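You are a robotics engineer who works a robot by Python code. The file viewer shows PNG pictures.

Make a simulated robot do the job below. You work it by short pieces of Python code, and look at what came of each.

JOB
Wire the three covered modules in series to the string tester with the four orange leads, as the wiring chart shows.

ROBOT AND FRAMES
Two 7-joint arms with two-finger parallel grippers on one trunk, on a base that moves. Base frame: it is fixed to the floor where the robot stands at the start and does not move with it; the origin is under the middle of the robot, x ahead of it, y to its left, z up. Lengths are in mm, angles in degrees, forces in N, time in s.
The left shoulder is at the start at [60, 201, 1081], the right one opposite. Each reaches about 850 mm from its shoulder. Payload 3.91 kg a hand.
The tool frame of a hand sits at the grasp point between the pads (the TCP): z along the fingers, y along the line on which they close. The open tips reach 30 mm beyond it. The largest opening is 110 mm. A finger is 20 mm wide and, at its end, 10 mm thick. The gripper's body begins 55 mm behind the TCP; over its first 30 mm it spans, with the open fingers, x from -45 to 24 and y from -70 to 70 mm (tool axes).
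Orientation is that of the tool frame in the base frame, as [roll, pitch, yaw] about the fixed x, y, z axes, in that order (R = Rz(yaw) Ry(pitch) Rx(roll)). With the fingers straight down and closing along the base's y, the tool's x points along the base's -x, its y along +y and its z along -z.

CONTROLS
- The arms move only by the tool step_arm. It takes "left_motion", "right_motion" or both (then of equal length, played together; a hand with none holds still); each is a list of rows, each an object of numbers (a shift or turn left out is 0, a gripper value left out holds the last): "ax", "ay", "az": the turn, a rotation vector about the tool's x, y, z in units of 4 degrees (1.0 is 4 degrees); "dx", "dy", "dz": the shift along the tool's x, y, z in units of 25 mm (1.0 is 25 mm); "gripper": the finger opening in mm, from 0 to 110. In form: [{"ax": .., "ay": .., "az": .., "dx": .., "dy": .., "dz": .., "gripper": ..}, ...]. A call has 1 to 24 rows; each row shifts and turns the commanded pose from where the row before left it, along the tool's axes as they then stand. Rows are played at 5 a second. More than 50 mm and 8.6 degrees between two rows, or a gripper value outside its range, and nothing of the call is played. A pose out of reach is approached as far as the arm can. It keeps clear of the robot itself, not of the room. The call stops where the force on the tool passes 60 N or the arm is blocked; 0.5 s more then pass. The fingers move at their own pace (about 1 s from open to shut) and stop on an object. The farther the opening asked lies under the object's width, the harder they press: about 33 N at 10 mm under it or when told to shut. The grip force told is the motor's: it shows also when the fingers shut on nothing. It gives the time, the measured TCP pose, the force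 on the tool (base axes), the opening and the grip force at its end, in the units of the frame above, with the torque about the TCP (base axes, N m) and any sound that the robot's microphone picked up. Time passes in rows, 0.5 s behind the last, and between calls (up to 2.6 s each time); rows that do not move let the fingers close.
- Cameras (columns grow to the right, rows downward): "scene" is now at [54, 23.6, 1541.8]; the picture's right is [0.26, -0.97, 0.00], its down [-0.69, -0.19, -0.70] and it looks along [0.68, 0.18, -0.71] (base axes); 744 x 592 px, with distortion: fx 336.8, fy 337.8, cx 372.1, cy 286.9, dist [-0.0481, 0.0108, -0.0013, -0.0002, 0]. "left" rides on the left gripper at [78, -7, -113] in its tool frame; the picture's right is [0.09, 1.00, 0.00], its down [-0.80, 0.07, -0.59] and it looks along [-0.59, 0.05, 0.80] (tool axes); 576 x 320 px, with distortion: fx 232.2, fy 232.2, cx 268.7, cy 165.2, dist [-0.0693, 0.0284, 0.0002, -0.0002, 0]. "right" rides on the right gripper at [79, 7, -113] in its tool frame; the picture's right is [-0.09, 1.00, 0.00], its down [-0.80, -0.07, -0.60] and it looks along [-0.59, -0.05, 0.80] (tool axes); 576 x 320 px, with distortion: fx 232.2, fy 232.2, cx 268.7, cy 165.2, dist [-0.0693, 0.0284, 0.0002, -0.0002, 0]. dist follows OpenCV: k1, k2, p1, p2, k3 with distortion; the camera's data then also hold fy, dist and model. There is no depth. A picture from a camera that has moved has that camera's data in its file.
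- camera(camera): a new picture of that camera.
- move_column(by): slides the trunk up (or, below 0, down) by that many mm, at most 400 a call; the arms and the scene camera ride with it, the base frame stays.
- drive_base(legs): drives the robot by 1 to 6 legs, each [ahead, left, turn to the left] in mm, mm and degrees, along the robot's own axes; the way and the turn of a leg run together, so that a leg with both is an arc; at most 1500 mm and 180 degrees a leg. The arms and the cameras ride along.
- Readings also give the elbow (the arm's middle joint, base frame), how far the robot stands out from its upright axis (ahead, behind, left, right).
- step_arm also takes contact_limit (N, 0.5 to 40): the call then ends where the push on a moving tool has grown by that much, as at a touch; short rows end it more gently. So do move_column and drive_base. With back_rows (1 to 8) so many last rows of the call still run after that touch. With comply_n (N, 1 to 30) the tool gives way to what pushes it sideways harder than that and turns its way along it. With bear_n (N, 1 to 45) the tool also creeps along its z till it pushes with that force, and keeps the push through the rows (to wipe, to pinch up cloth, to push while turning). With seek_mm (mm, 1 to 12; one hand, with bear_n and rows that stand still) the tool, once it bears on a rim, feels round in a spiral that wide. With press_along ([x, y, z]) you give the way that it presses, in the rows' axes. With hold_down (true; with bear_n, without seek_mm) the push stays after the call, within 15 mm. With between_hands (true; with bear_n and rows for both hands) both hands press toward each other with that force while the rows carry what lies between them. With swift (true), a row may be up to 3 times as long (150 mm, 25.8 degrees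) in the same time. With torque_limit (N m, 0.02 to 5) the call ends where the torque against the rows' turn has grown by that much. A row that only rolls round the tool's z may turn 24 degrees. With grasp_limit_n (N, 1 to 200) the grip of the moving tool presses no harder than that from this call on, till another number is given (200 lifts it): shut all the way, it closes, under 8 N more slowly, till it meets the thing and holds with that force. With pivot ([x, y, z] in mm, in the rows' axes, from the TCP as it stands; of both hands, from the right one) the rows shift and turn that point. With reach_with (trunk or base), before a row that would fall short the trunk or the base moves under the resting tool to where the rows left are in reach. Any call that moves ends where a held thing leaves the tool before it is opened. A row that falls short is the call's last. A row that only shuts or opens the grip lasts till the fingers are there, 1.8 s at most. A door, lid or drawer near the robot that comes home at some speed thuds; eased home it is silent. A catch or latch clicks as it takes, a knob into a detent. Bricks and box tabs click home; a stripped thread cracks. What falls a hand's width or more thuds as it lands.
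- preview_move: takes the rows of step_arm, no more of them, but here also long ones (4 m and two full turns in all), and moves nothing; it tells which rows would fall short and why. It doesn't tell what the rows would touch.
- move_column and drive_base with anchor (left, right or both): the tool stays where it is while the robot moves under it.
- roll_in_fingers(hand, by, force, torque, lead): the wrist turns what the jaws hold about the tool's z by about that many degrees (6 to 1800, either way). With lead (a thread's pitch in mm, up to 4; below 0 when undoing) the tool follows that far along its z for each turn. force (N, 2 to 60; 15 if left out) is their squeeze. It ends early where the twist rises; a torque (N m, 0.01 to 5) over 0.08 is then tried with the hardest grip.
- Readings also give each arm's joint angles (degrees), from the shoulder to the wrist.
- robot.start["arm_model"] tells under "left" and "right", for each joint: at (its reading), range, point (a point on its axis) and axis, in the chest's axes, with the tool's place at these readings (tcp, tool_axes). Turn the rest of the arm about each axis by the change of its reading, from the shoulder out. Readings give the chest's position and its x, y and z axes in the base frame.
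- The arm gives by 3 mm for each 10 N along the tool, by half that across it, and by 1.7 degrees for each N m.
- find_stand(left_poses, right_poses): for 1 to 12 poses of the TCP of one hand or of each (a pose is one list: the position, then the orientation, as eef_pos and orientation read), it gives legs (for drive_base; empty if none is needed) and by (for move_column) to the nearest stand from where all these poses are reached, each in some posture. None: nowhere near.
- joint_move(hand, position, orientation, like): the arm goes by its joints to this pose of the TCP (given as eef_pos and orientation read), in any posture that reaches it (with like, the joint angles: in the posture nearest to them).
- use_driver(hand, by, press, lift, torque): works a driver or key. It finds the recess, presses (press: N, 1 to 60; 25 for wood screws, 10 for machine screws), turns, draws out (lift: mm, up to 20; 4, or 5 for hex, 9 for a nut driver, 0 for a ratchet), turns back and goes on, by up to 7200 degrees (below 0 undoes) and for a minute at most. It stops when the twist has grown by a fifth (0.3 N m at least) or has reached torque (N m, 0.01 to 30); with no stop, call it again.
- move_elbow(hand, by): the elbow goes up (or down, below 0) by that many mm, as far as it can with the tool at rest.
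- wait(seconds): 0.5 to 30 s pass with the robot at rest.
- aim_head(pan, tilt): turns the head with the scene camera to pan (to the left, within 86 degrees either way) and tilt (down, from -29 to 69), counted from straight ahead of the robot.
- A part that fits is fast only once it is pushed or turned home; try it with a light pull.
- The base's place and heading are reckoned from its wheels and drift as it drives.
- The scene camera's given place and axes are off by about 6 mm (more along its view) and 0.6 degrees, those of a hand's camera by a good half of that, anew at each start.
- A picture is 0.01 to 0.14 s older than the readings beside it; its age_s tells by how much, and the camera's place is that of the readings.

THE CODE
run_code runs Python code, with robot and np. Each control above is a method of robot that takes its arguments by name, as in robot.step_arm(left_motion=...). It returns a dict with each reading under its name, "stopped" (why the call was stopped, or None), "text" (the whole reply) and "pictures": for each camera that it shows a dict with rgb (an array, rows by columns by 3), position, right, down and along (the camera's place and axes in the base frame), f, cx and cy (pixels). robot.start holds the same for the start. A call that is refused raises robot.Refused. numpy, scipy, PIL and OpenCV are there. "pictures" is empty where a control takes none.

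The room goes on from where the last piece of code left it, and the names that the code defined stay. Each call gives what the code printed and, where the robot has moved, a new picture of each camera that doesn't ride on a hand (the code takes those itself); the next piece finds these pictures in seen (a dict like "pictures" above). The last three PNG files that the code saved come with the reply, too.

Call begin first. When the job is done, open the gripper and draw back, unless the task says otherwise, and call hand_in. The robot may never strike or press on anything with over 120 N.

Request:
begin()

```text
The code runs in /workdir/runs/start0.
t: 0.0
left_eef_pos: [351.8, 437.3, 1154.7]
left_orientation: [-179.9, 0.0, -180.0]
left_force: [0.0, -0.8, 0.0]
left_ft_torque: [-0.01, -0.01, -0.02]
left_gripper_width: 110.1
left_gripper_force: 0.1
left_joint angles: [22.3, 0.7, -1.0, 88.7, -18.5, 82.7, -22.1]
left_elbow: [62.9, 318.6, 1400.3]
right_eef_pos: [309.1, 15.8, 1216.0]
right_orientation: [-180.0, -0.1, 179.9]
right_force: [0.5, 0.2, 0.5]
right_ft_torque: [-0.01, 0.0, 0.0]
right_gripper_width: 109.8
right_gripper_force: 0.0
right_joint angles: [-60.1, 17.7, -10.1, 86.8, -9.7, 91.3, 51.1]
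right_elbow: [111.4, -228.1, 1410.7]
trunk travel left (down, up): [-525.0, 65.0]
robot x, y, heading: [0.4, 1.3, 0.3]
stands out: [401.0, 287.0, 507.0, 298.0]
chest position: [0.7, 1.8, 1080.3]
chest axes: [[1.0, 0.0, -0.0011], [0.0, 1.0, -0.0009], [0.0011, 0.0009, 1.0]]
head pan, tilt: [15.1, 45.2]
at 0 s; pictures: scene
```

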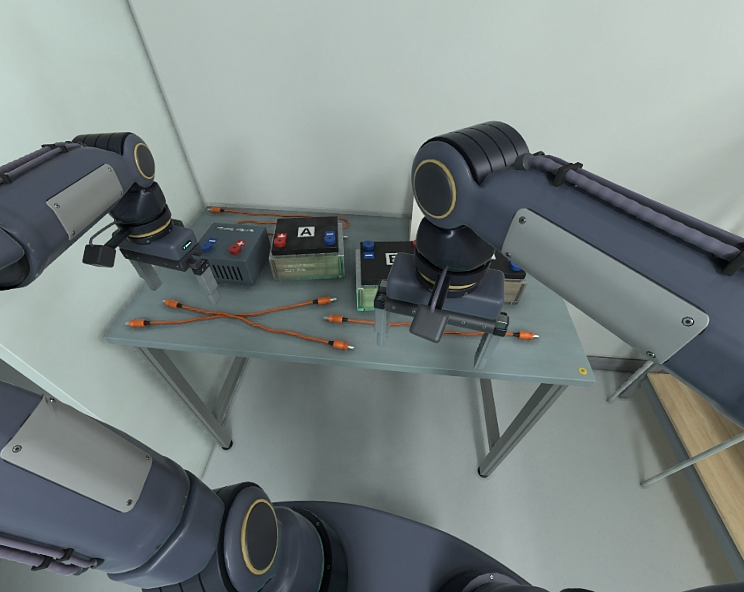

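```python
from PIL import Image
import cv2
print(robot.start.keys())
print(robot.start['arm_model'])
print({k:(v if k!='rgb' else v.shape) for k,v in robot.start['pictures']['scene'].items()})
def save(p,name,s=2,crop=None):
    a=p['rgb']
    if crop: a=a[crop[1]:crop[3],crop[0]:crop[2]]
    Image.fromarray(a).resize((int(a.shape[1]*s),int(a.shape[0]*s)),Image.LANCZOS).save(name)
l=robot.camera(camera='left'); r=robot.camera(camera='right')
print(l['text'])
save(l['pictures']['left'],'l.png');save(r['pictures']['right'],'r.png')
save(robot.start['pictures']['scene'],'s.png',3,(90,170,610,400))
```

```text
dict_keys(['stopped', 'text', 't', 'left_eef_pos', 'left_orientation', 'left_force', 'left_ft_torque', 'left_gripper_width', 'left_gripper_force', 'left_joint angles', 'left_elbow', 'right_eef_pos', 'right_orientation', 'right_force', 'right_ft_torque', 'right_gripper_width', 'right_gripper_force', 'right_joint angles', 'right_elbow', 'trunk travel left (down, up)', 'robot x, y, heading', 'stands out', 'chest position', 'chest axes', 'head pan, tilt', 'pictures', 'arm_model'])
{'left': {'at': [22.27, 0.74, -0.97, 88.74, -18.49, 82.7, -22.15], 'range': [[-129.0, 129.0], [-84.0, 118.0], [-147.0, 147.0], [2.0, 152.0], [-164.0, 164.0], [-115.0, 115.0], [-172.0, 172.0]], 'point': [[59.0, 145.4, -150.8], [58.9, 200.4, 0.5], [60.0, 235.6, 95.6], [62.6, 317.6, 317.5], [154.3, 354.9, 305.0], [349.3, 434.2, 278.4], [349.4, 434.3, 208.4]], 'axis': [[-0.001, 0.3421, 0.9397], [-0.3786, 0.8696, -0.317], [-0.011, -0.3467, -0.9379], [-0.3941, 0.8636, -0.3145], [-0.919, -0.3737, 0.1254], [-0.3767, 0.9263, 0.0002], [-0.0015, -0.0008, 1.0]], 'slides': [False, False, False, False, False, False, False], 'tcp': [349.6, 434.4, 73.4], 'tool_axes': [[-1.0, 0.0003, -0.0015], [0.0003, 1.0, 0.0008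], [0.0015, 0.0008, -1.0]]}, 'right': {'at': [-60.05, 17.71, -10.13, 86.79, -9.67, 91.28, 51.08], 'range': [[-129.0, 129.0], [-84.0, 118.0], [-147.0, 147.0], [2.0, 152.0], [-164.0, 164.0], [-115.0, 115.0], [-172.0, 172.0]], 'point': [[59.0, -147.0, -151.0], [58.9, -202.4, 0.1], [74.1, -210.5, 100.0], [109.8, -229.4, 333.2], [172.5, -151.7, 335.5], [305.8, 13.3, 340.6], [305.8, 13.4, 270.6]], 'axis': [[0.001, 0.3437, -0.9391], [-0.8667, 0.4688, 0.1707], [0.1508, -0.0799, 0.9853], [-0.7695, 0.6162, 0.1677], [0.628, 0.7778, 0.0237], [-0.7781, 0.6282, -0.0001], [0.001, 0.001, -1.0]], 'slides': [False, False, False, False, False, False, False], 'tcp': [306.0, 13.5, 135.5], 'tool_axes': [[-1.0, -0.0001, -0.001], [-0.0001, 1.0, 0.001], [0.001, 0.001, -1.0]]}}
{'position': array([  54. ,   23.6, 1541.8]), 'right': array([ 2.605e-01, -9.655e-01,  6.000e-04]), 'down': array([-0.6862, -0.1856, -0.7033]), 'along': array([ 0.6792,  0.1828, -0.7109]), 'f': 336.8, 'cx': 372.1, 'cy': 286.9, 'fy': 337.8, 'dist': array([-0.0481,  0.0108, -0.0013, -0.0002,  0.    ]), 'model': 'radial', 'age_s': 0.02, 'rgb': (592, 744, 3)}
taken
at 0 s; pictures: l.png, r.png, s.png
```

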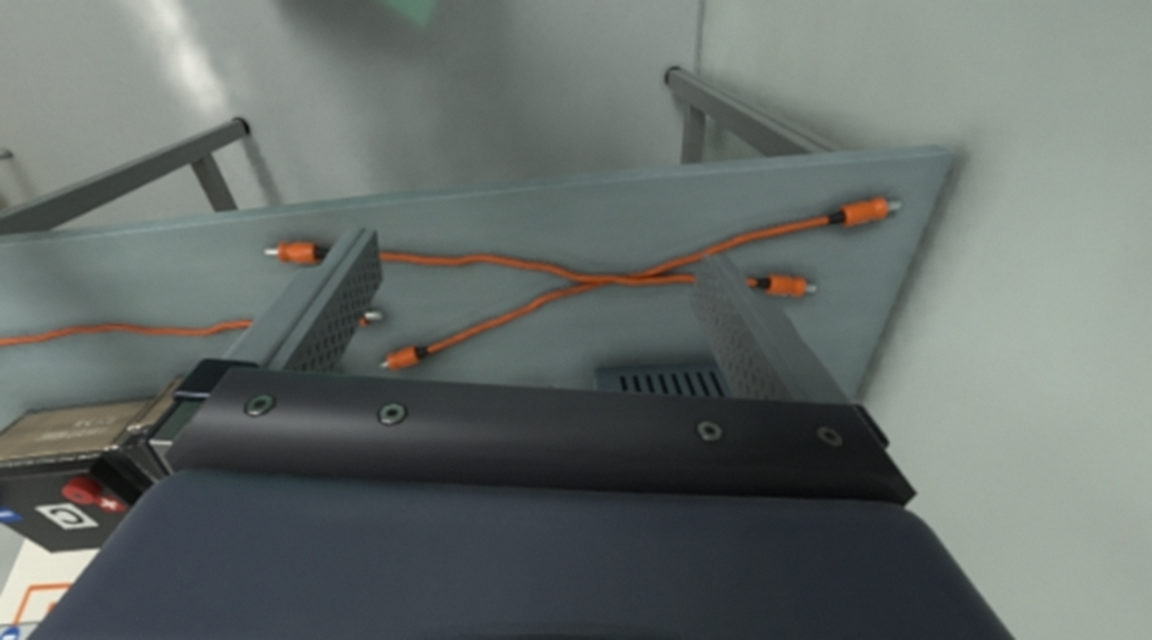

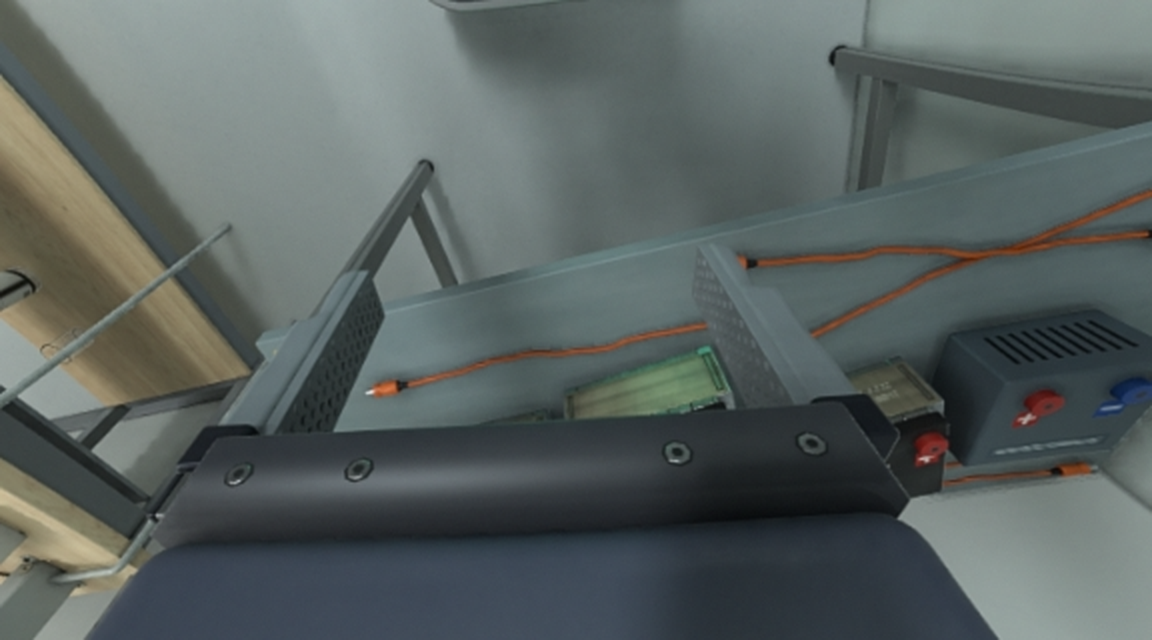

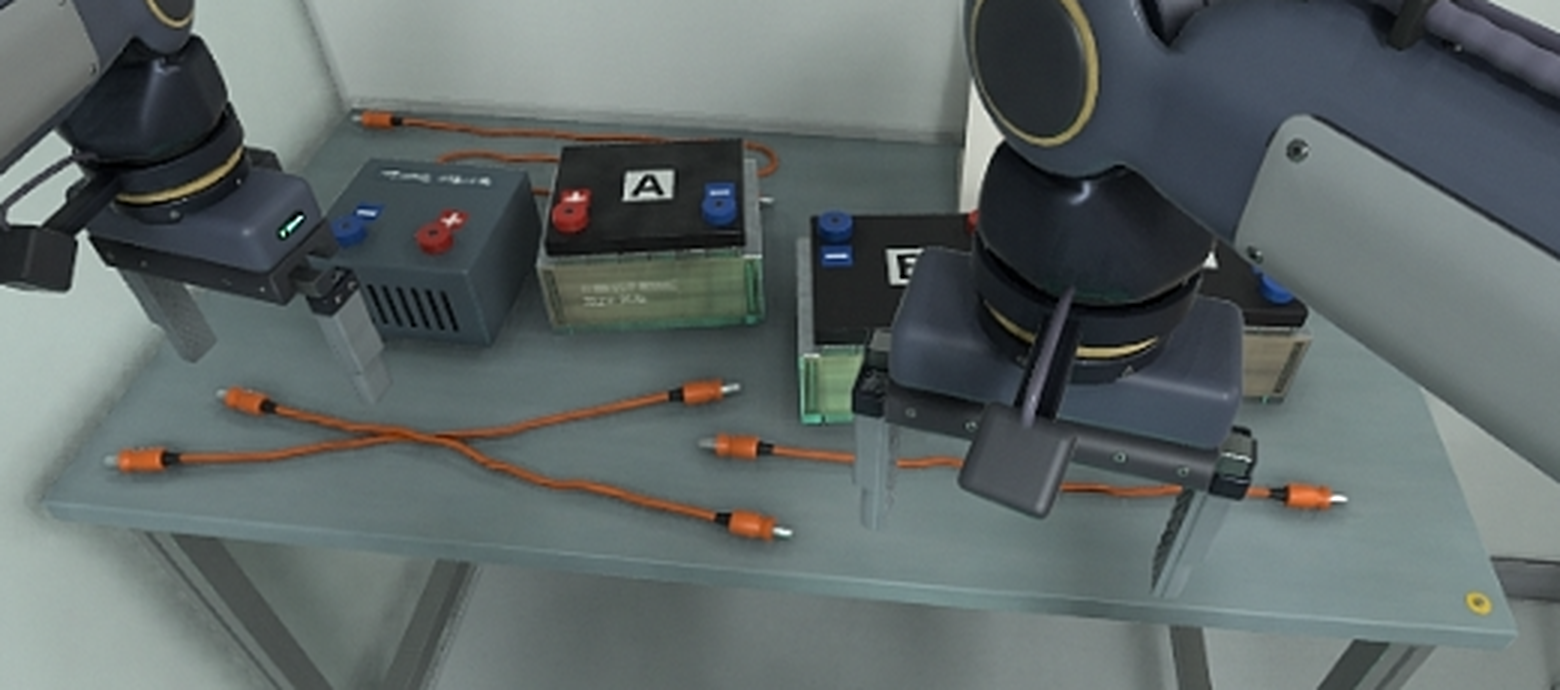

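```python
from scipy.spatial.transform import Rotation as Ro, Slerp
np.set_printoptions(precision=1,suppress=True)
S={'last':robot.start}
def upd(r):
    if 'left_eef_pos' in r: S['last']=r
    return r
def pose(h):
    r=S['last']; return np.array(r[h+'_eef_pos'],float), Ro.from_euler('xyz',r[h+'_orientation'],degrees=True).as_matrix()
def eul(R): return Ro.from_matrix(R).as_euler('xyz',degrees=True)
def rows_to(p0,R0,p1,R1,step=40,astep=7,n=None,grip=None):
    p1=np.array(p1,float)
    rv=Ro.from_matrix(R0.T@R1).as_rotvec(degrees=True)
    if n is None: n=int(max(1,np.ceil(np.linalg.norm(p1-p0)/step),np.ceil(np.linalg.norm(rv)/astep)))
    rows=[];R=R0.copy()
    dR=Ro.from_rotvec(rv/n,degrees=True).as_matrix()
    for i in range(n):
        d=R.T@((p1-p0)/n)/25
        row=dict(dx=float(d[0]),dy=float(d[1]),dz=float(d[2]),ax=float(rv[0]/n/4),ay=float(rv[1]/n/4),az=float(rv[2]/n/4))
        if grip is not None: row['gripper']=float(grip)
        rows.append(row);R=R@dR
    return rows
def brief(r,h=None):
    for k in ([h] if h else ['left','right']):
        print(k,'p',np.array(r[k+'_eef_pos']),'o',np.array(r[k+'_orientation']),'F',np.array(r[k+'_force']),'T',r[k+'_ft_torque'],'w',r[k+'_gripper_width'],'gf',r[k+'_gripper_force'],'J',np.round(r[k+'_joint angles']).astype(int).tolist(),'el',np.round(r[k+'_elbow']).astype(int).tolist())
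    if r['stopped']: print('STOPPED',r['stopped'])
    for ln in r['text'].split('\n'):
        if any(w in ln.lower() for w in ['sound','short','heard','click','thud']): print('  >>',ln)
def move(h,p1=None,R1=None,step=40,astep=7,grip=None,quiet=False,**kw):
    p0,R0=pose(h)
    if p1 is None:p1=p0
    if R1 is None:R1=R0
    rows=rows_to(p0,R0,p1,R1,step,astep,grip=grip)
    for i in range(0,len(rows),24):
        r=upd(robot.step_arm(**{h+'_motion':rows[i:i+24]},**kw))
        if r['stopped']: break
    if not quiet: brief(r,h)
    return r
def cam(c):
    return robot.camera(camera=c)['pictures'][c]
def K(p): return np.array([[p['f'],0,p['cx']],[0,p.get('fy',p['f']),p['cy']],[0,0,1]])
def ray(p,u,v):
    xy=cv2.undistortPointsIter(np.array([[[u,v]]],float),K(p),np.array(p['dist'],float),None,None,(3,50,1e-9))[0,0]
    d=np.array(p['right'])*xy[0]+np.array(p['down'])*xy[1]+np.array(p['along'])
    return np.array(p['position'],float),d/np.linalg.norm(d)
def onz(p,u,v,z):
    o,d=ray(p,u,v); return o+d*(z-o[2])/d[2]
def proj(p,X):
    X=np.atleast_2d(np.array(X,float))-np.array(p['position'])
    C=np.stack([X@np.array(p['right']),X@np.array(p['down']),X@np.array(p['along'])],1)
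    return cv2.projectPoints(C,np.zeros(3),np.zeros(3),K(p),np.array(p['dist'],float))[0][:,0]
def tri(obs):
    A=np.zeros((3,3));b=np.zeros(3);rs=[]
    for p,u,v in obs:
        o,d=ray(p,u,v);M=np.eye(3)-np.outer(d,d);A+=M;b+=M@o;rs.append((o,M))
    X=np.linalg.solve(A,b)
    return X,[round(float(np.linalg.norm(M@(X-o))),1) for o,M in rs]
s0=robot.start['pictures']['scene'];l0=l['pictures']['left'];r0=r['pictures']['right']
# plug tip of front lead
print(tri([(s0,90+792/3,170+533/3),(l0,265/2,252/2)]))
print(tri([(s0,90+105/3,170+461/3),(l0,902/2,206/2)]))
print(tri([(s0,90+1348/3,170+498/3),(r0,365/2,393/2)]))
r=move('right',[260,-330,1216])
print(r['text'])
```

```text
(array([493.2, 185.7, 867.7]), [2.9, 2.9])
(array([388.9, 753.6, 891.2]), [0.8, 0.8])
(array([ 628.3, -240.4,  891.4]), [6.3, 6.3])
right p [ 260.3 -332.  1214.2] o [ 179.8   -0.1 -179.9] F [0.1 0.2 0.5] T [0.01, 0.02, -0.01] w 109.8 gf 0.0 J [-47, -24, -29, 101, -31, 106, 13] el [-35, -403, 1332]
t: 2.3
left_eef_pos: [351.4, 435.6, 1153.3]
left_orientation: [-179.9, -0.1, -180.0]
left_force: [-0.5, -0.3, -0.1]
left_ft_torque: [-0.02, -0.01, 0.03]
left_gripper_width: 110.1
left_gripper_force: 0.0
left_joint angles: [22.3, 0.8, -1.0, 88.6, -18.4, 82.8, -22.2]
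left_elbow: [64.9, 316.5, 1397.6]
right_eef_pos: [260.3, -332.0, 1214.2]
right_orientation: [179.8, -0.1, -179.9]
right_force: [0.1, 0.2, 0.5]
right_ft_torque: [0.01, 0.02, -0.01]
right_gripper_width: 109.8
right_gripper_force: 0.0
right_joint angles: [-47.0, -24.0, -29.2, 100.9, -31.3, 105.7, 13.4]
right_elbow: [-34.6, -403.2, 1332.1]
right joints allow a turn about the tool's z of: [180.0, -200.0]
trunk travel left (down, up): [-525.0, 65.0]
robot x, y, heading: [0.4, 1.3, 0.3]
stands out: [401.0, 287.0, 505.0, 476.0]
chest position: [1.1, 0.5, 1080.5]
chest axes: [[1.0, 0.0, -0.0007], [0.0, 1.0, 0.0002], [0.0007, -0.0002, 1.0]]
head pan, tilt: [15.1, 45.2]
at 2 s; pictures: scene
```

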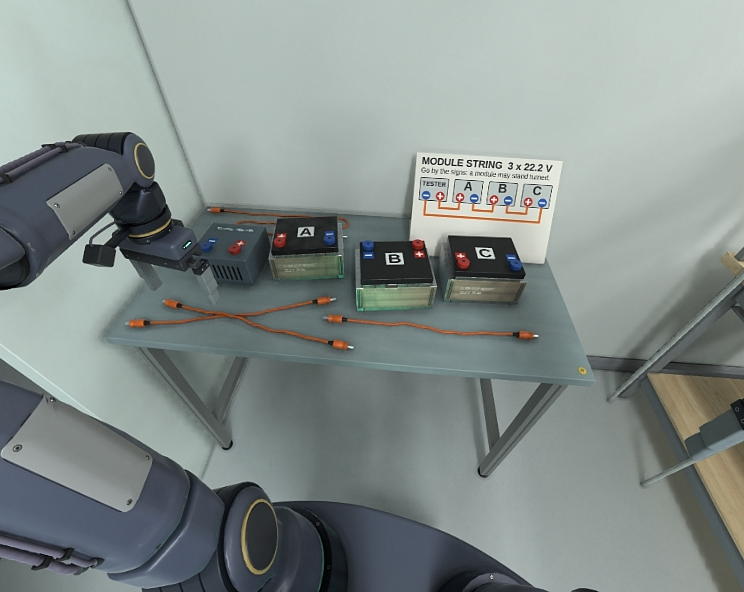

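```python
s1=seen['scene']
save(s1,'a.png',6,(400,140,580,310))
save(s1,'b.png',5,(100,190,400,370))
save(s1,'c.png',5,(310,220,600,390))
```

```text
at 2 s; pictures: a.png, b.png, c.png
```

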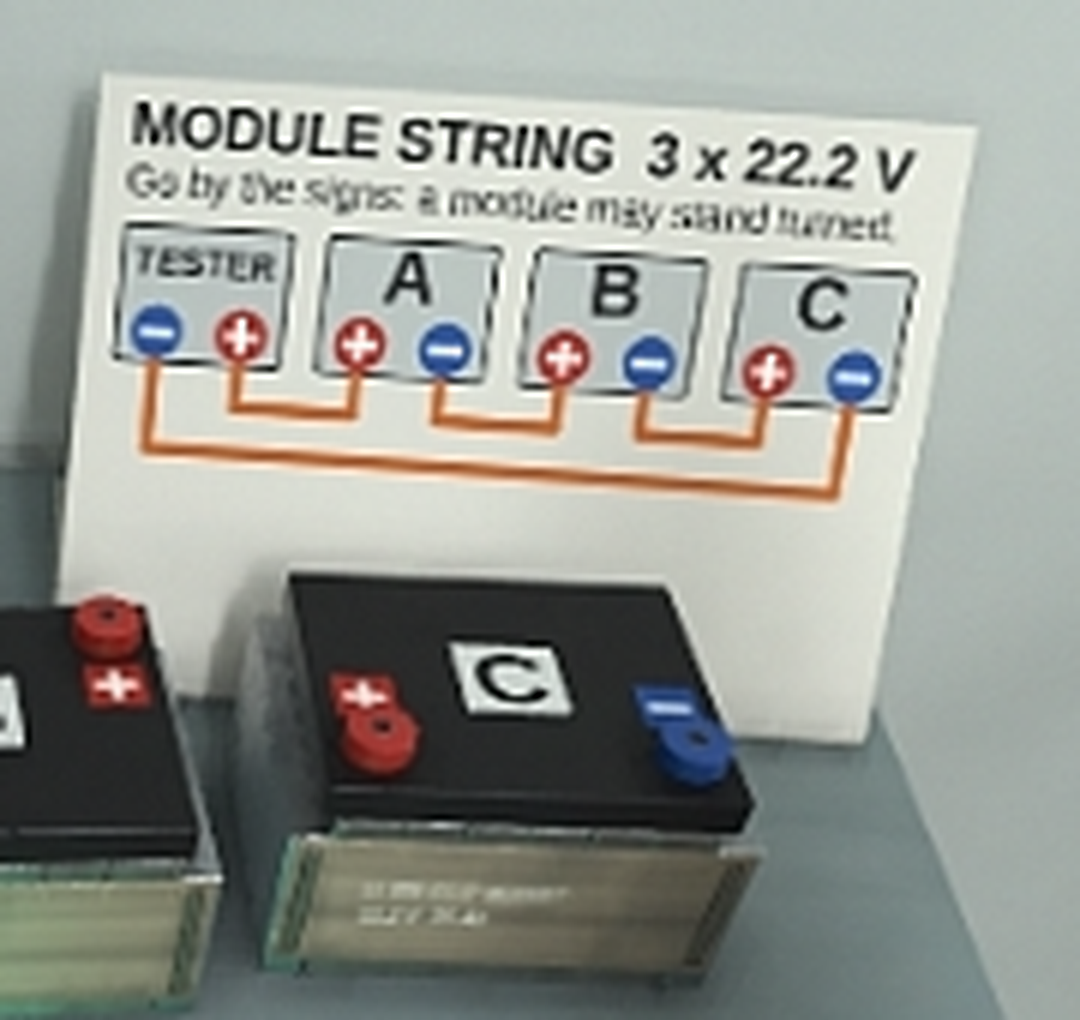

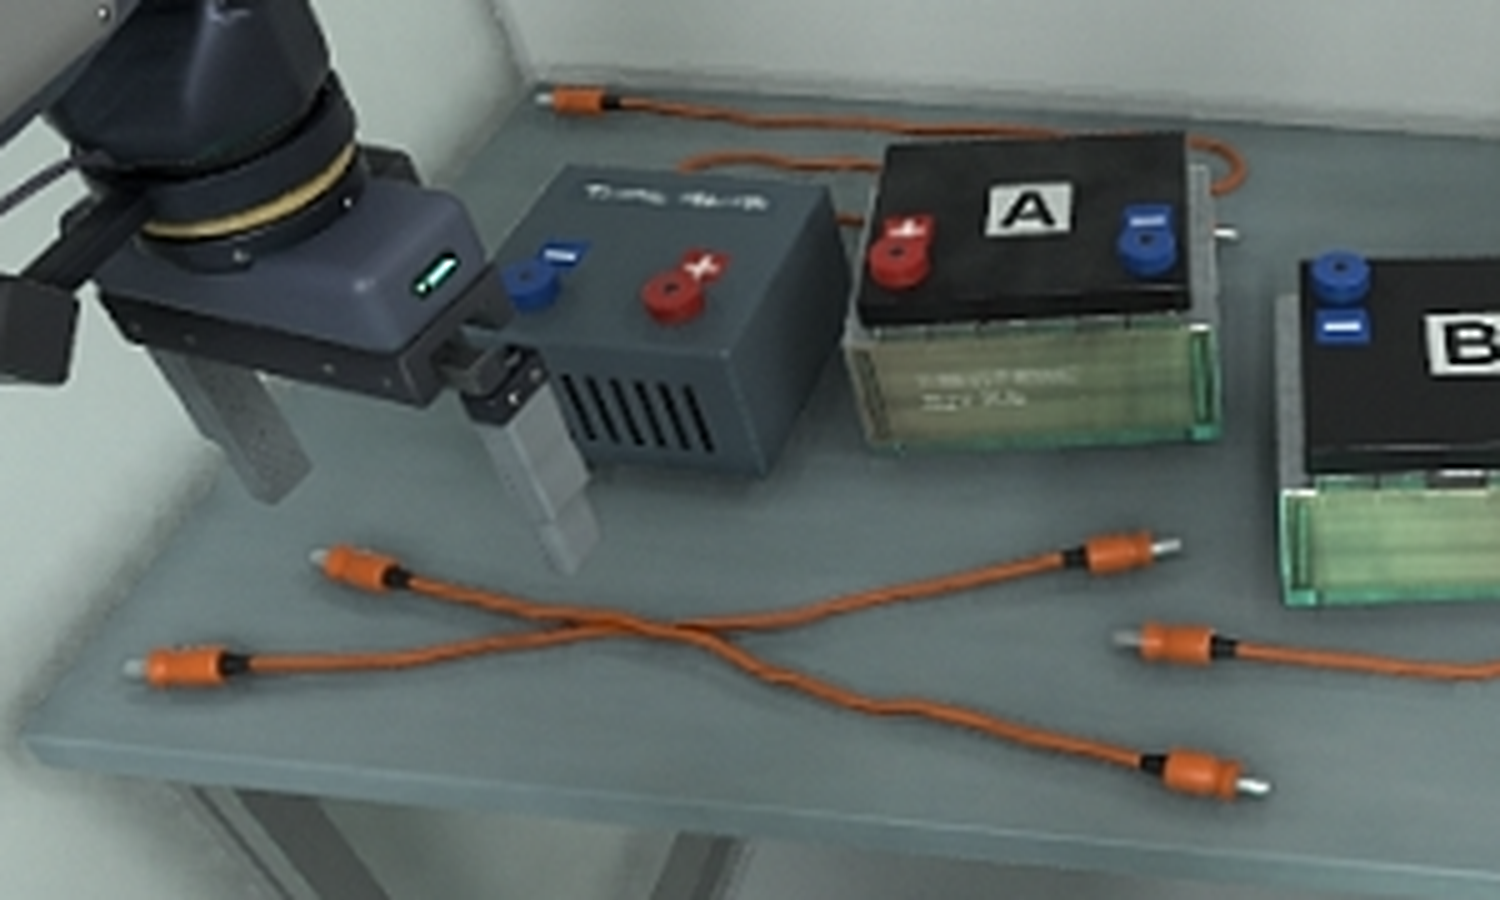

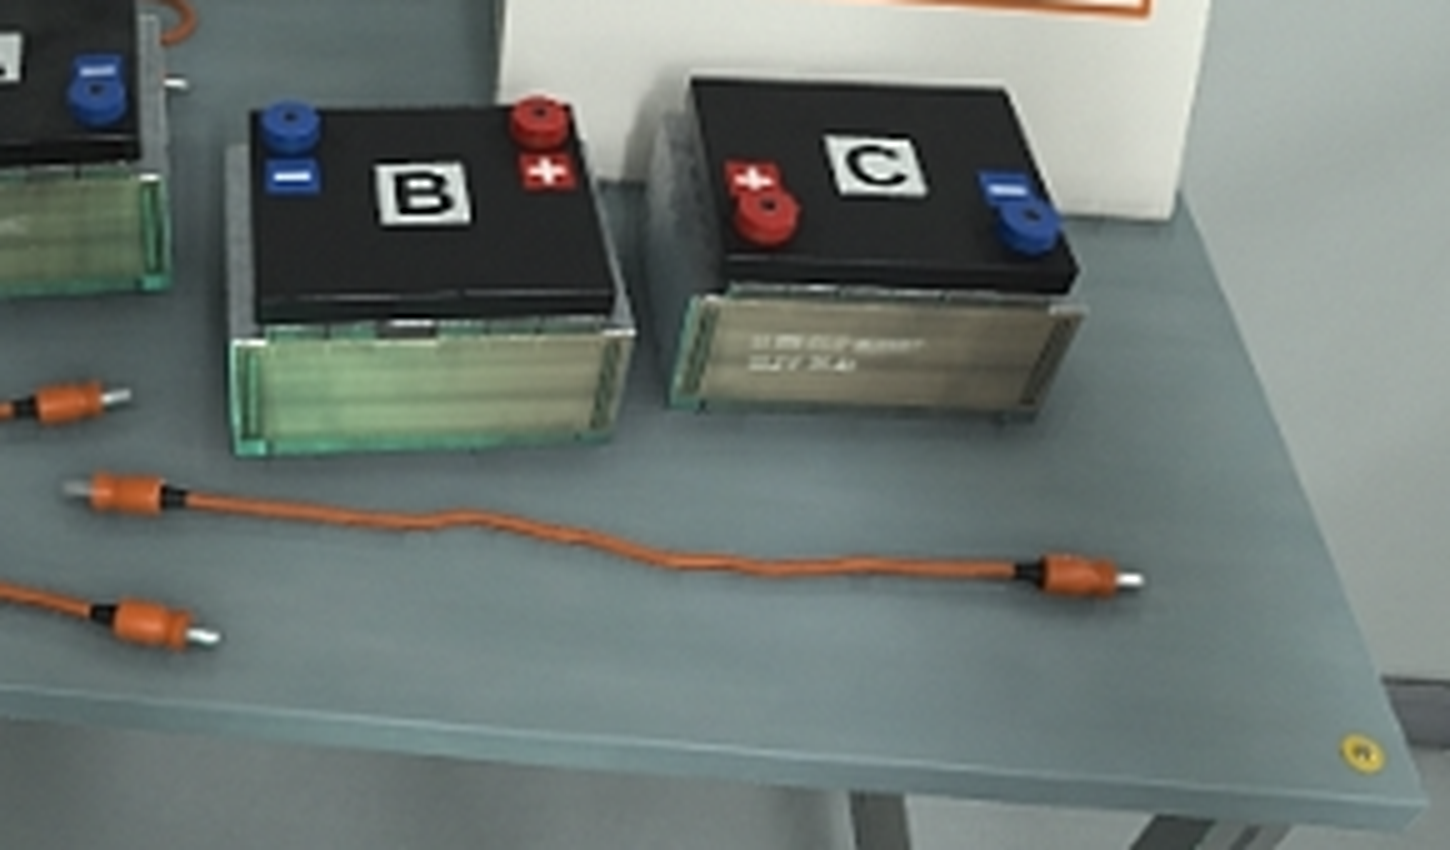

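```python
def B(u,v): return (100+(u+.5)/5-.5,190+(v+.5)/5-.5)
def C(u,v): return (310+(u+.5)/5-.5,220+(v+.5)/5-.5)
print('T+',tri([(s1,*B(672,288)),(r0,1047/2,403/2)]))
print('T-',tri([(s1,*B(527,277)),(r0,1138/2,391/2)]))
print('A+',tri([(s1,*B(897,252)),(r0,934/2,443/2)]))
print('C+',tri([(s1,*C(768,207)),(l0,78/2,492/2)]))
print('corner',tri([(s1,*B(25,737)),(l0,945/2,152/2)]))
print('longplug',tri([(s1,*B(580,100)),(r0,1073/2,470/2)]))
z=865
for n,uv in dict(FL=B(25,737),BL=B(532,84),FR=C(1425,803),BR=C(1183,190),p1a=B(185,665),p1b=B(1118,552),p2a=B(355,567),p2b=B(1200,775),p3a=C(127,493),p3b=C(1080,577),p4a=B(580,100),p4tip=B(1235,233),chL=C(500,175),chR=C(1172,218)).items(): print(n,onz(s1,*uv,z))
```

```text
T+ (array([659.4, 581.9, 961.1]), [1.1, 1.1])
T- (array([647.6, 668.3, 960.3]), [1.0, 1.0])
A+ (array([705.7, 464.6, 973.7]), [0.4, 0.4])
C+ (array([746.9, -33.4, 976.9]), [1.8, 1.8])
corner (array([340.3, 763.2, 895.5]), [3.7, 3.7])
longplug (array([943.5, 865.7, 863.1]), [2.3, 2.3])
FL [352.1 802.6 865. ]
BL [947.8 911.1 865. ]
FR [ 544.8 -366.4  865. ]
BR [ 966.4 -297.   865. ]
p1a [413.4 756.2 865. ]
p1b [617.4 312.3 865. ]
p2a [496.3 713.9 865. ]
p2b [490.5 221.6 865. ]
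p3a [565.4 259.9 865. ]
p3b [ 637.  -218.2  865. ]
p4a [937.6 862.3 865. ]
p4tip [906.8 340.2 865. ]
chL [867.8 120.4 865. ]
chR [ 936.4 -287.7  865. ]
at 2 s; pictures: none, as the robot has not moved
```

```python
YAW=9.4
def Rz(a): return Ro.from_euler('z',a,degrees=True).as_matrix()
def Ry(a): return Ro.from_euler('y',a,degrees=True).as_matrix()
def Rx(a): return Ro.from_euler('x',a,degrees=True).as_matrix()
RD=np.diag([-1.,1,-1])
def tool(yaw,tilt=0):
    # fingers down, tilted by tilt toward the direction yaw; camera on the side opposite to yaw
    return Rz(yaw)@Ry(-tilt)@RD
print(tool(0,45))
V={}
r=move('left',[520,500,1150],tool(YAW,15))
V['a']=cam('left');save(V['a'],'a.png',2.5)
r=move('left',[540,290,1150],tool(YAW,15))
V['b']=cam('left');save(V['b'],'b.png',2.5)
r=move('left',[540,290,970],tool(YAW,0))
V['c']=cam('left');save(V['c'],'c.png',2.5)
```

```text
[[-0.7  0.   0.7]
 [ 0.   1.   0. ]
 [-0.7  0.  -0.7]]
left p [ 518.8  498.7 1151. ] o [ 179.9   15.1 -170.7] F [-0.8  0.3  0.3] T [0.0, 0.01, -0.03] w 110.1 gf 0.0 J [23, 23, -2, 59, -13, 74, -17] el [181, 353, 1355]
left p [ 542.6  289.7 1149.8] o [ 179.8   15.2 -170.7] F [-0.6 -0.1  0.5] T [-0.01, 0.0, -0.01] w 110.1 gf 0.1 J [-2, 20, 1, 77, -25, 70, 15] el [178, 306, 1381]
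left p [537.2 289.9 970.4] o [-179.8   -0.2 -170.7] F [ 0.2 -0.6 -0.5] T [-0.02, 0.01, 0.03] w 110.1 gf 0.0 J [6, 37, 0, 81, -23, 62, 14] el [262, 312, 1324]
at 8 s; pictures: scene, a.png, b.png, c.png
```

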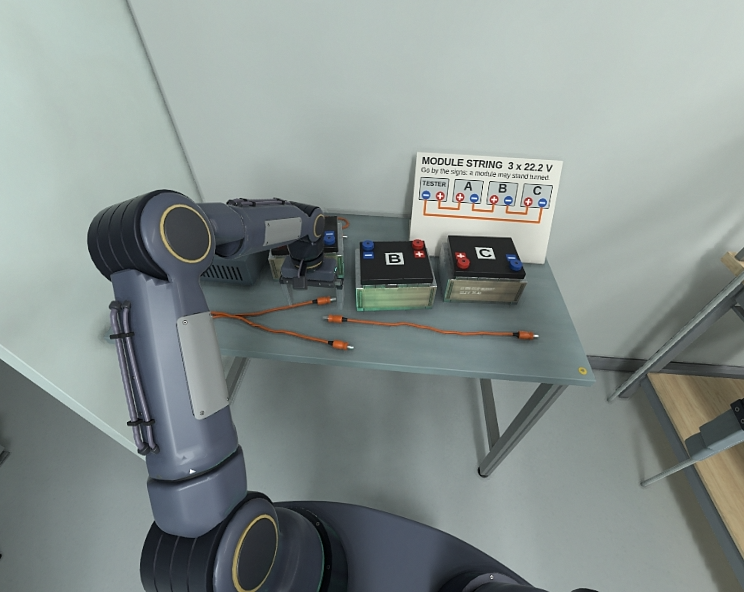

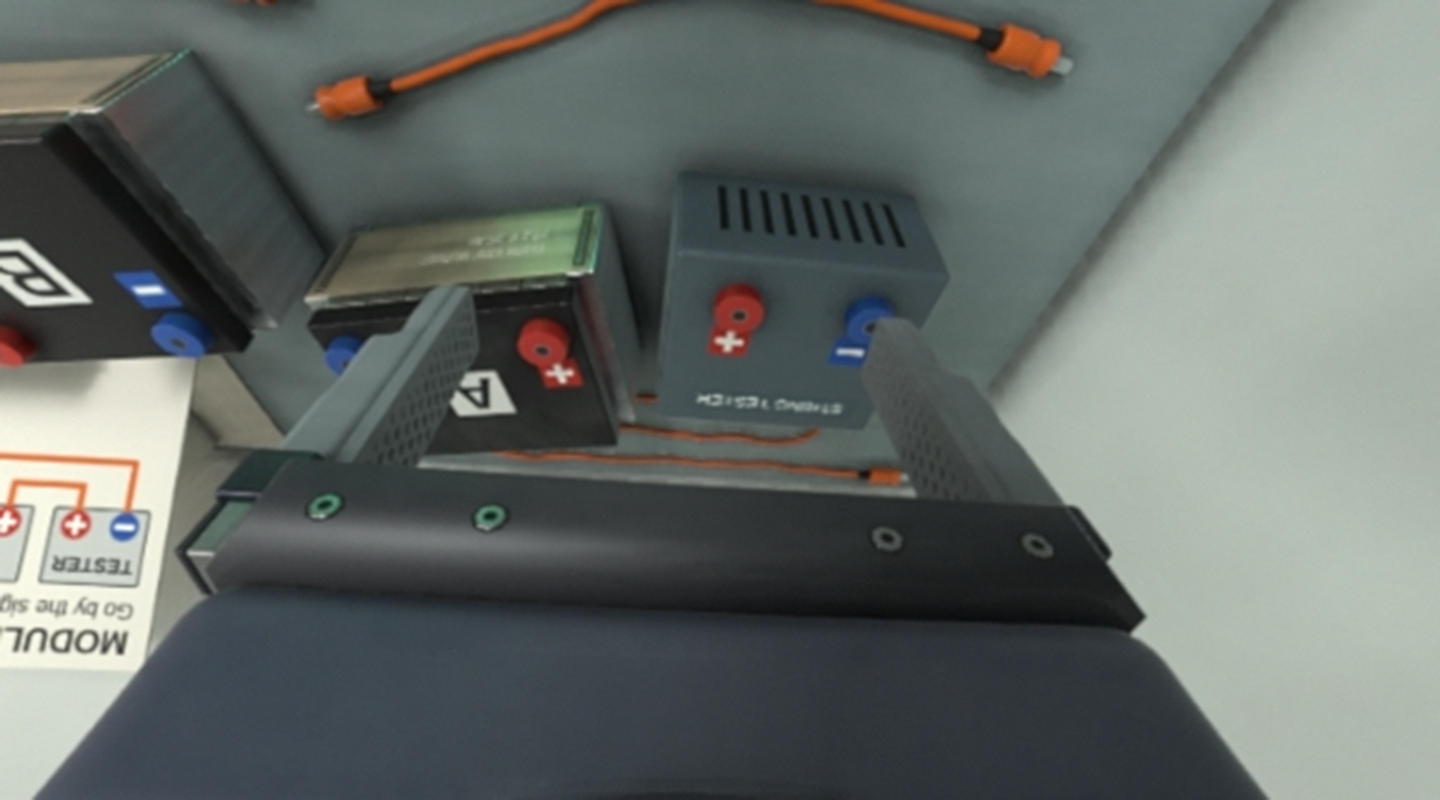

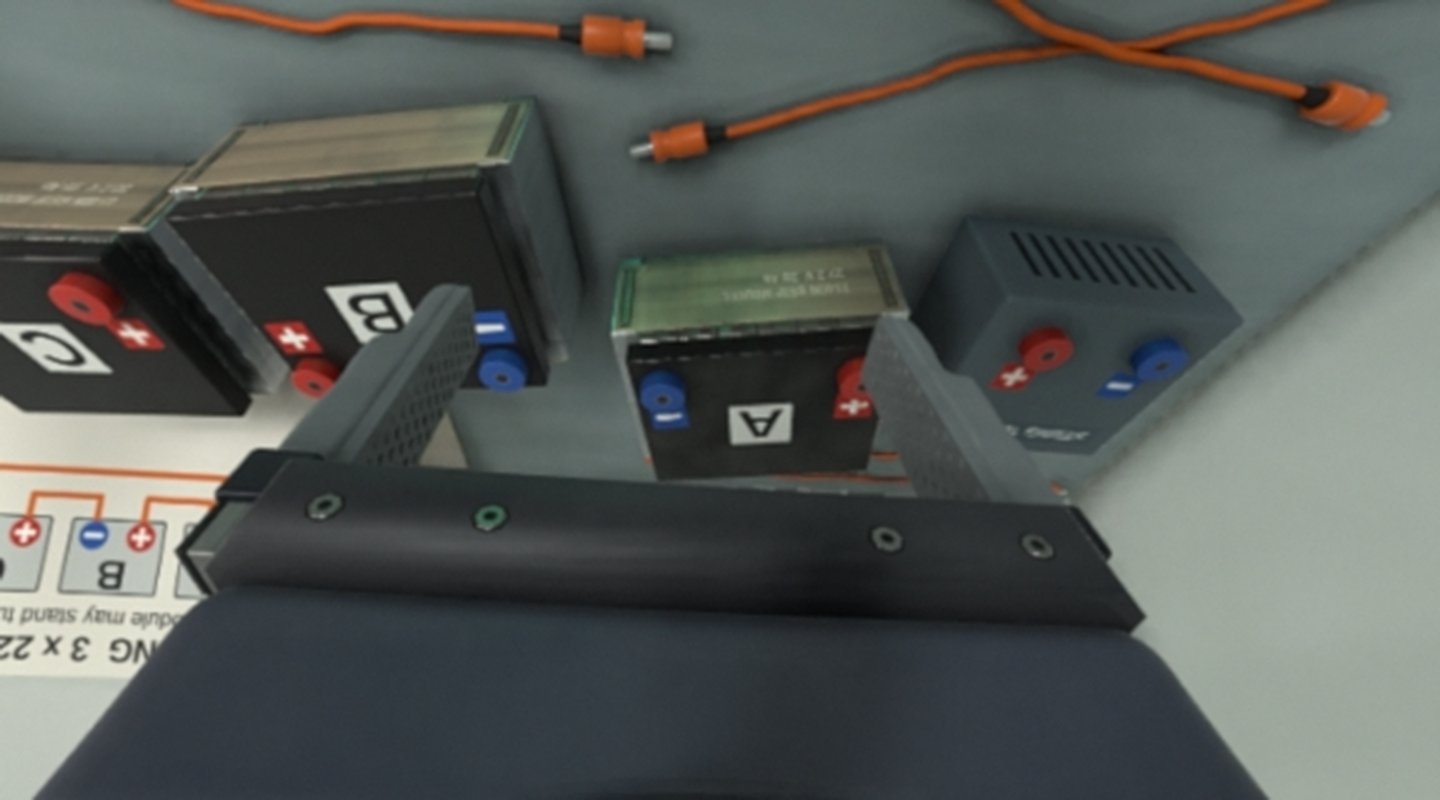

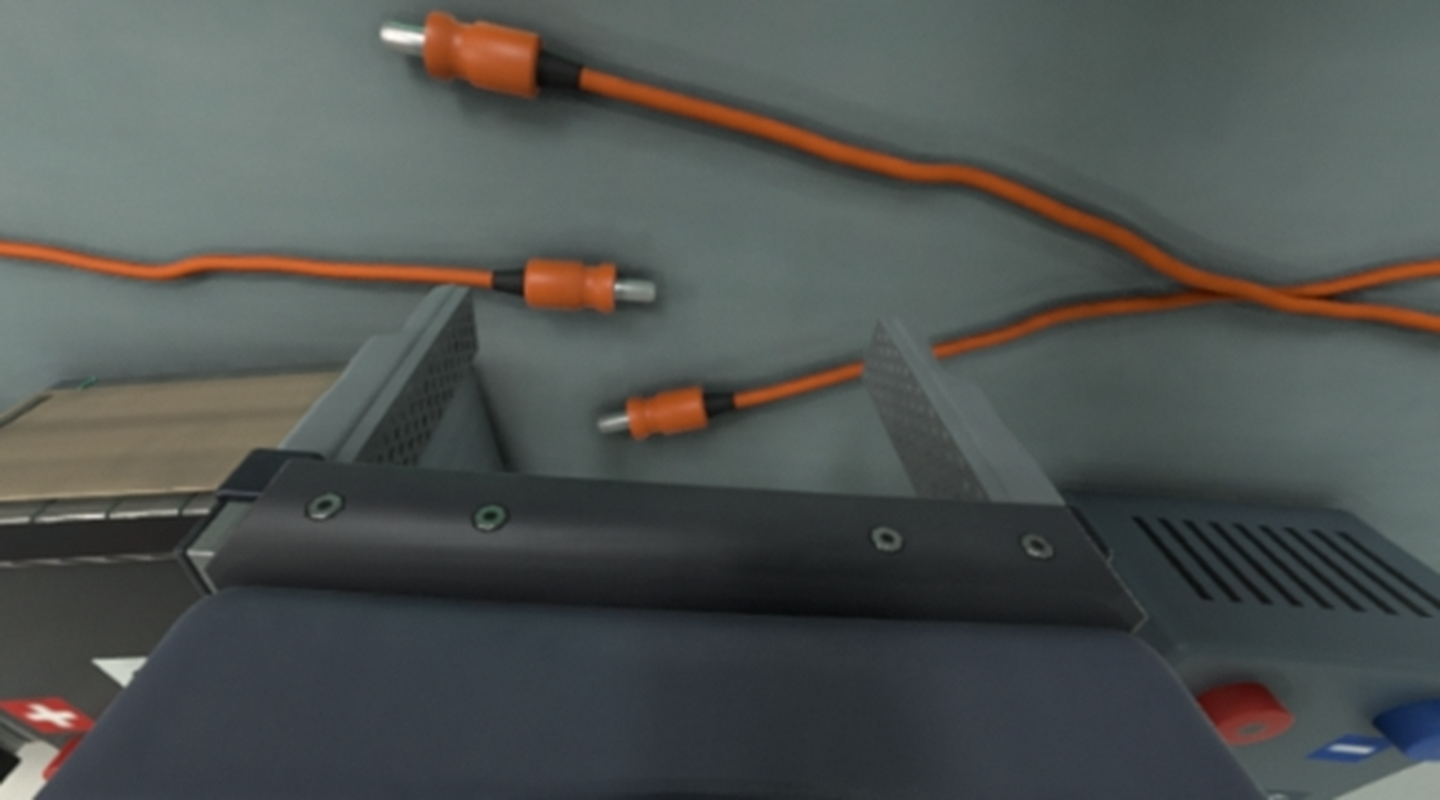

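```python
def U(u,v,s=2.5,c=(0,0)): return (c[0]+(u+.5)/s-.5,c[1]+(v+.5)/s-.5)
a,b,c=V['a'],V['b'],V['c']
for n,obs in dict(
 Tp=[(a,*U(737,315)),(b,*U(1047,354))],Tm=[(a,*U(872,327)),(b,*U(1163,364))],
 Ap=[(a,*U(542,350)),(s1,*B(897,252))],Am=[(b,*U(661,399)),(s1,*B(1147,240))],
 Bm=[(a,*U(178,342)),(b,*U(501,375))],Bp=[(b,*U(309,381)),(s1,*C(540,113))],Cp=[(b,*U(72,300)),(s1,*C(768,207))],
 p3tip=[(b,*U(672,41)),(c,*U(655,291))],p3front=[(b,*U(645,38)),(c,*U(615,288))],p3back=[(b,*U(581,34)),(c,*U(525,283))],p3rel=[(b,*U(560,33)),(c,*U(493,281))],
 p1tip=[(b,*U(631,153)),(c,*U(599,425))],p1back=[(b,*U(706,136)),(c,*U(705,407)),(a,*U(370,93))],
 ).items(): print(n,tri(obs))
for uv in [(655,291),(615,288),(525,283),(493,281),(560,260),(558,308),(635,280),(635,303),(450,269),(450,283)]: print(uv,onz(c,*U(*uv),868))
save(c,'a.png',10,(140,0,260,60));save(c,'b.png',10,(180,90,310,190))
```

```text
Tp (array([638.7, 566.2, 972.2]), [1.1, 1.1])
Tm (array([625.4, 650.1, 972. ]), [1.2, 1.2])
Ap (array([689.2, 454.3, 986.2]), [1.1, 1.1])
Am (array([741.1, 330.2, 980.9]), [0.6, 0.6])
Bm (array([742.4, 222.1, 984.1]), [1.2, 1.2])
Bp (array([783.4,  92. , 982.5]), [0.2, 0.2])
Cp (array([740.6, -33.2, 981.8]), [1.6, 1.6])
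p3tip (array([561.6, 289.8, 859. ]), [0.6, 0.6])
p3front (array([561.9, 273.6, 864.8]), [0.8, 0.8])
p3back (array([568.6, 237.8, 865.4]), [0.6, 0.6])
p3rel (array([569.7, 226. , 868.3]), [0.9, 0.9])
p1tip (array([633.6, 279.7, 862.8]), [0.7, 0.7])
p1back (array([606.5, 323.5, 871.7]), [1.1, 1.5, 2.3])
(655, 291) [557.6 288.5 868. ]
(615, 288) [560.3 272.8 868. ]
(525, 283) [567.  237.7 868. ]
(493, 281) [569.2 225.2 868. ]
(560, 260) [554.1 249.9 868. ]
(558, 308) [574.6 252.  868. ]
(635, 280) [555.  279.8 868. ]
(635, 303) [564.7 281.9 868. ]
(450, 269) [568.3 208.2 868. ]
(450, 283) [574.3 208.5 868. ]
at 8 s; pictures: a.png, b.png
```

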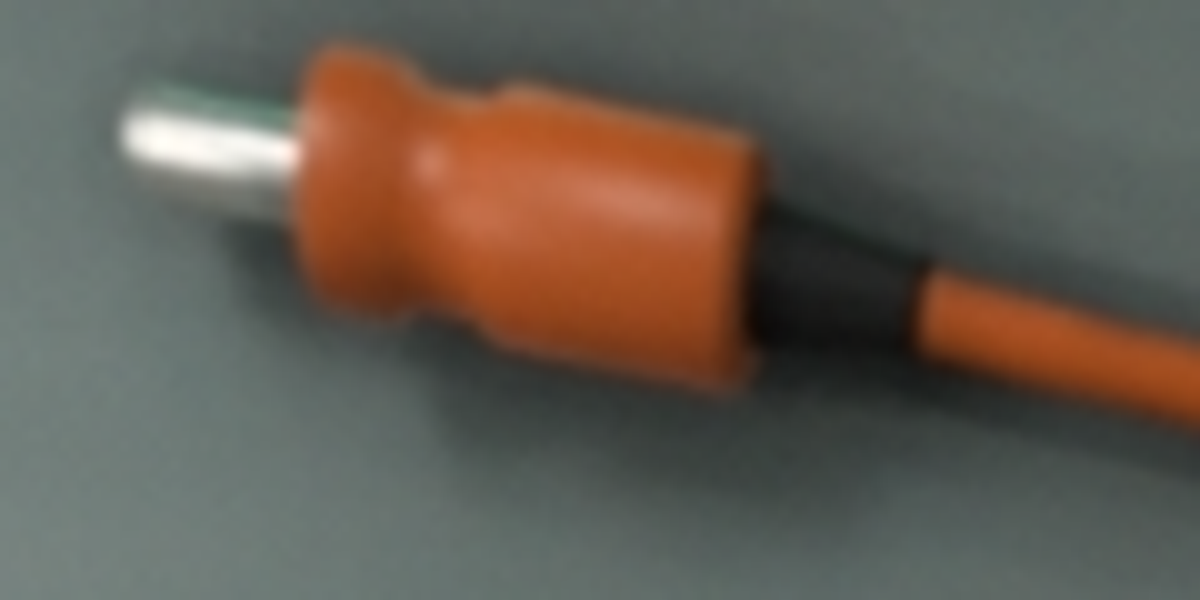

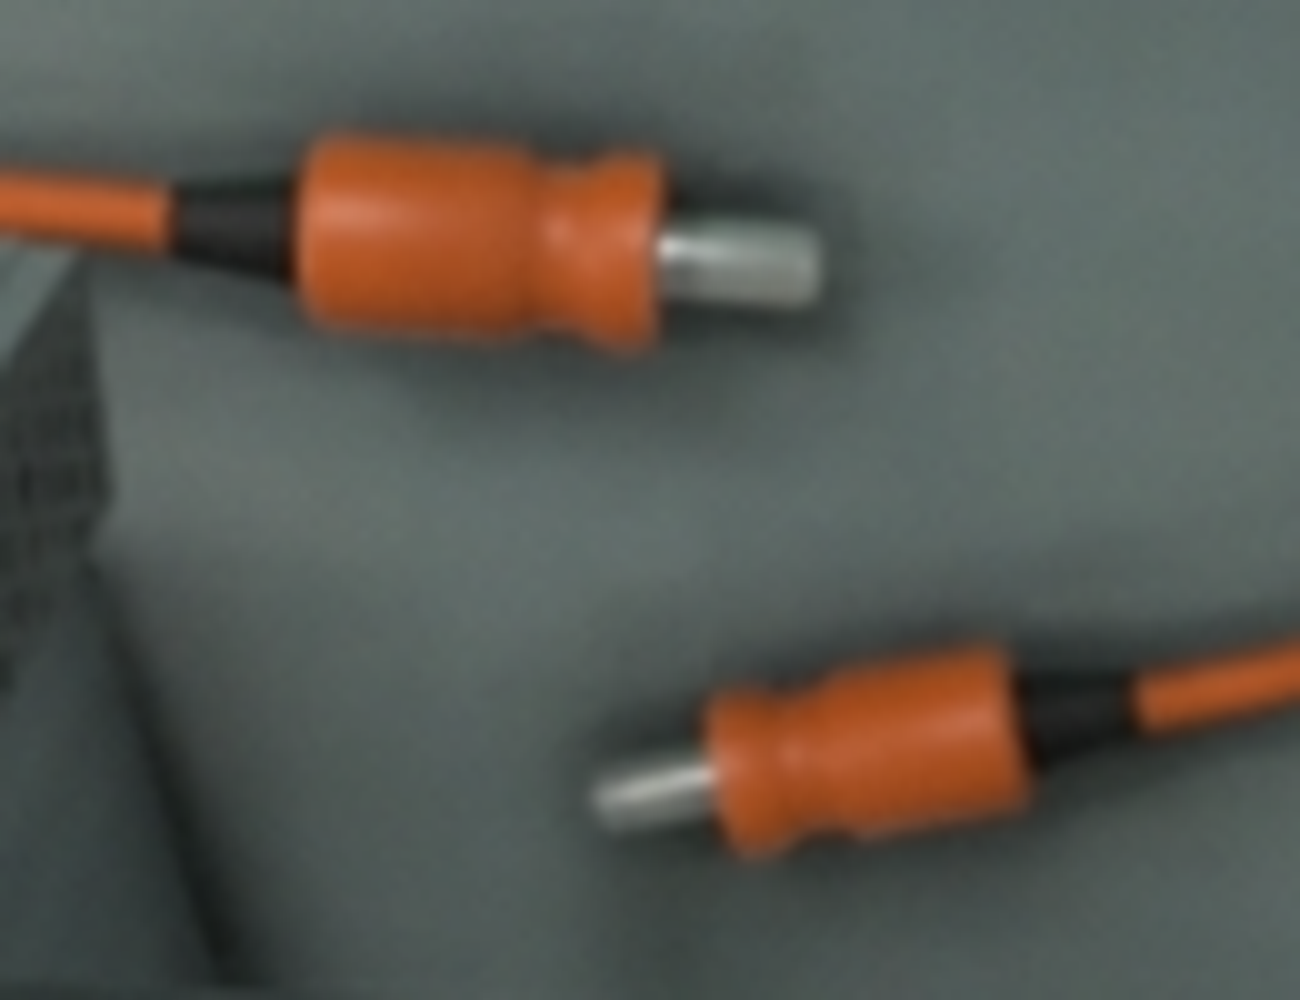

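```python
r=move('left',[400,400,1170],tool(YAW,0))
r=move('right',[260,-330,1150],tool(100,10))
V['d']=cam('right');save(V['d'],'a.png',2.5)
print(r['stands out'])
```

```text
left p [ 401.5  400.1 1168.6] o [-179.8   -0.2 -170.6] F [0.2 0.2 0.6] T [0.04, -0.01, -0.02] w 110.1 gf 0.0 J [13, 7, -2, 82, -19, 87, -5] el [99, 326, 1394]
right p [ 258.7 -328.2 1151.6] o [179.9  10.  -80. ] F [ 0.   0.2 -0.8] T [0.02, 0.0, 0.01] w 109.8 gf 0.0 J [-68, -37, -46, 109, -34, 104, -76] el [-16, -473, 1271]
[448.0, 287.0, 471.0, 550.0]
at 15 s; pictures: scene, a.png
```

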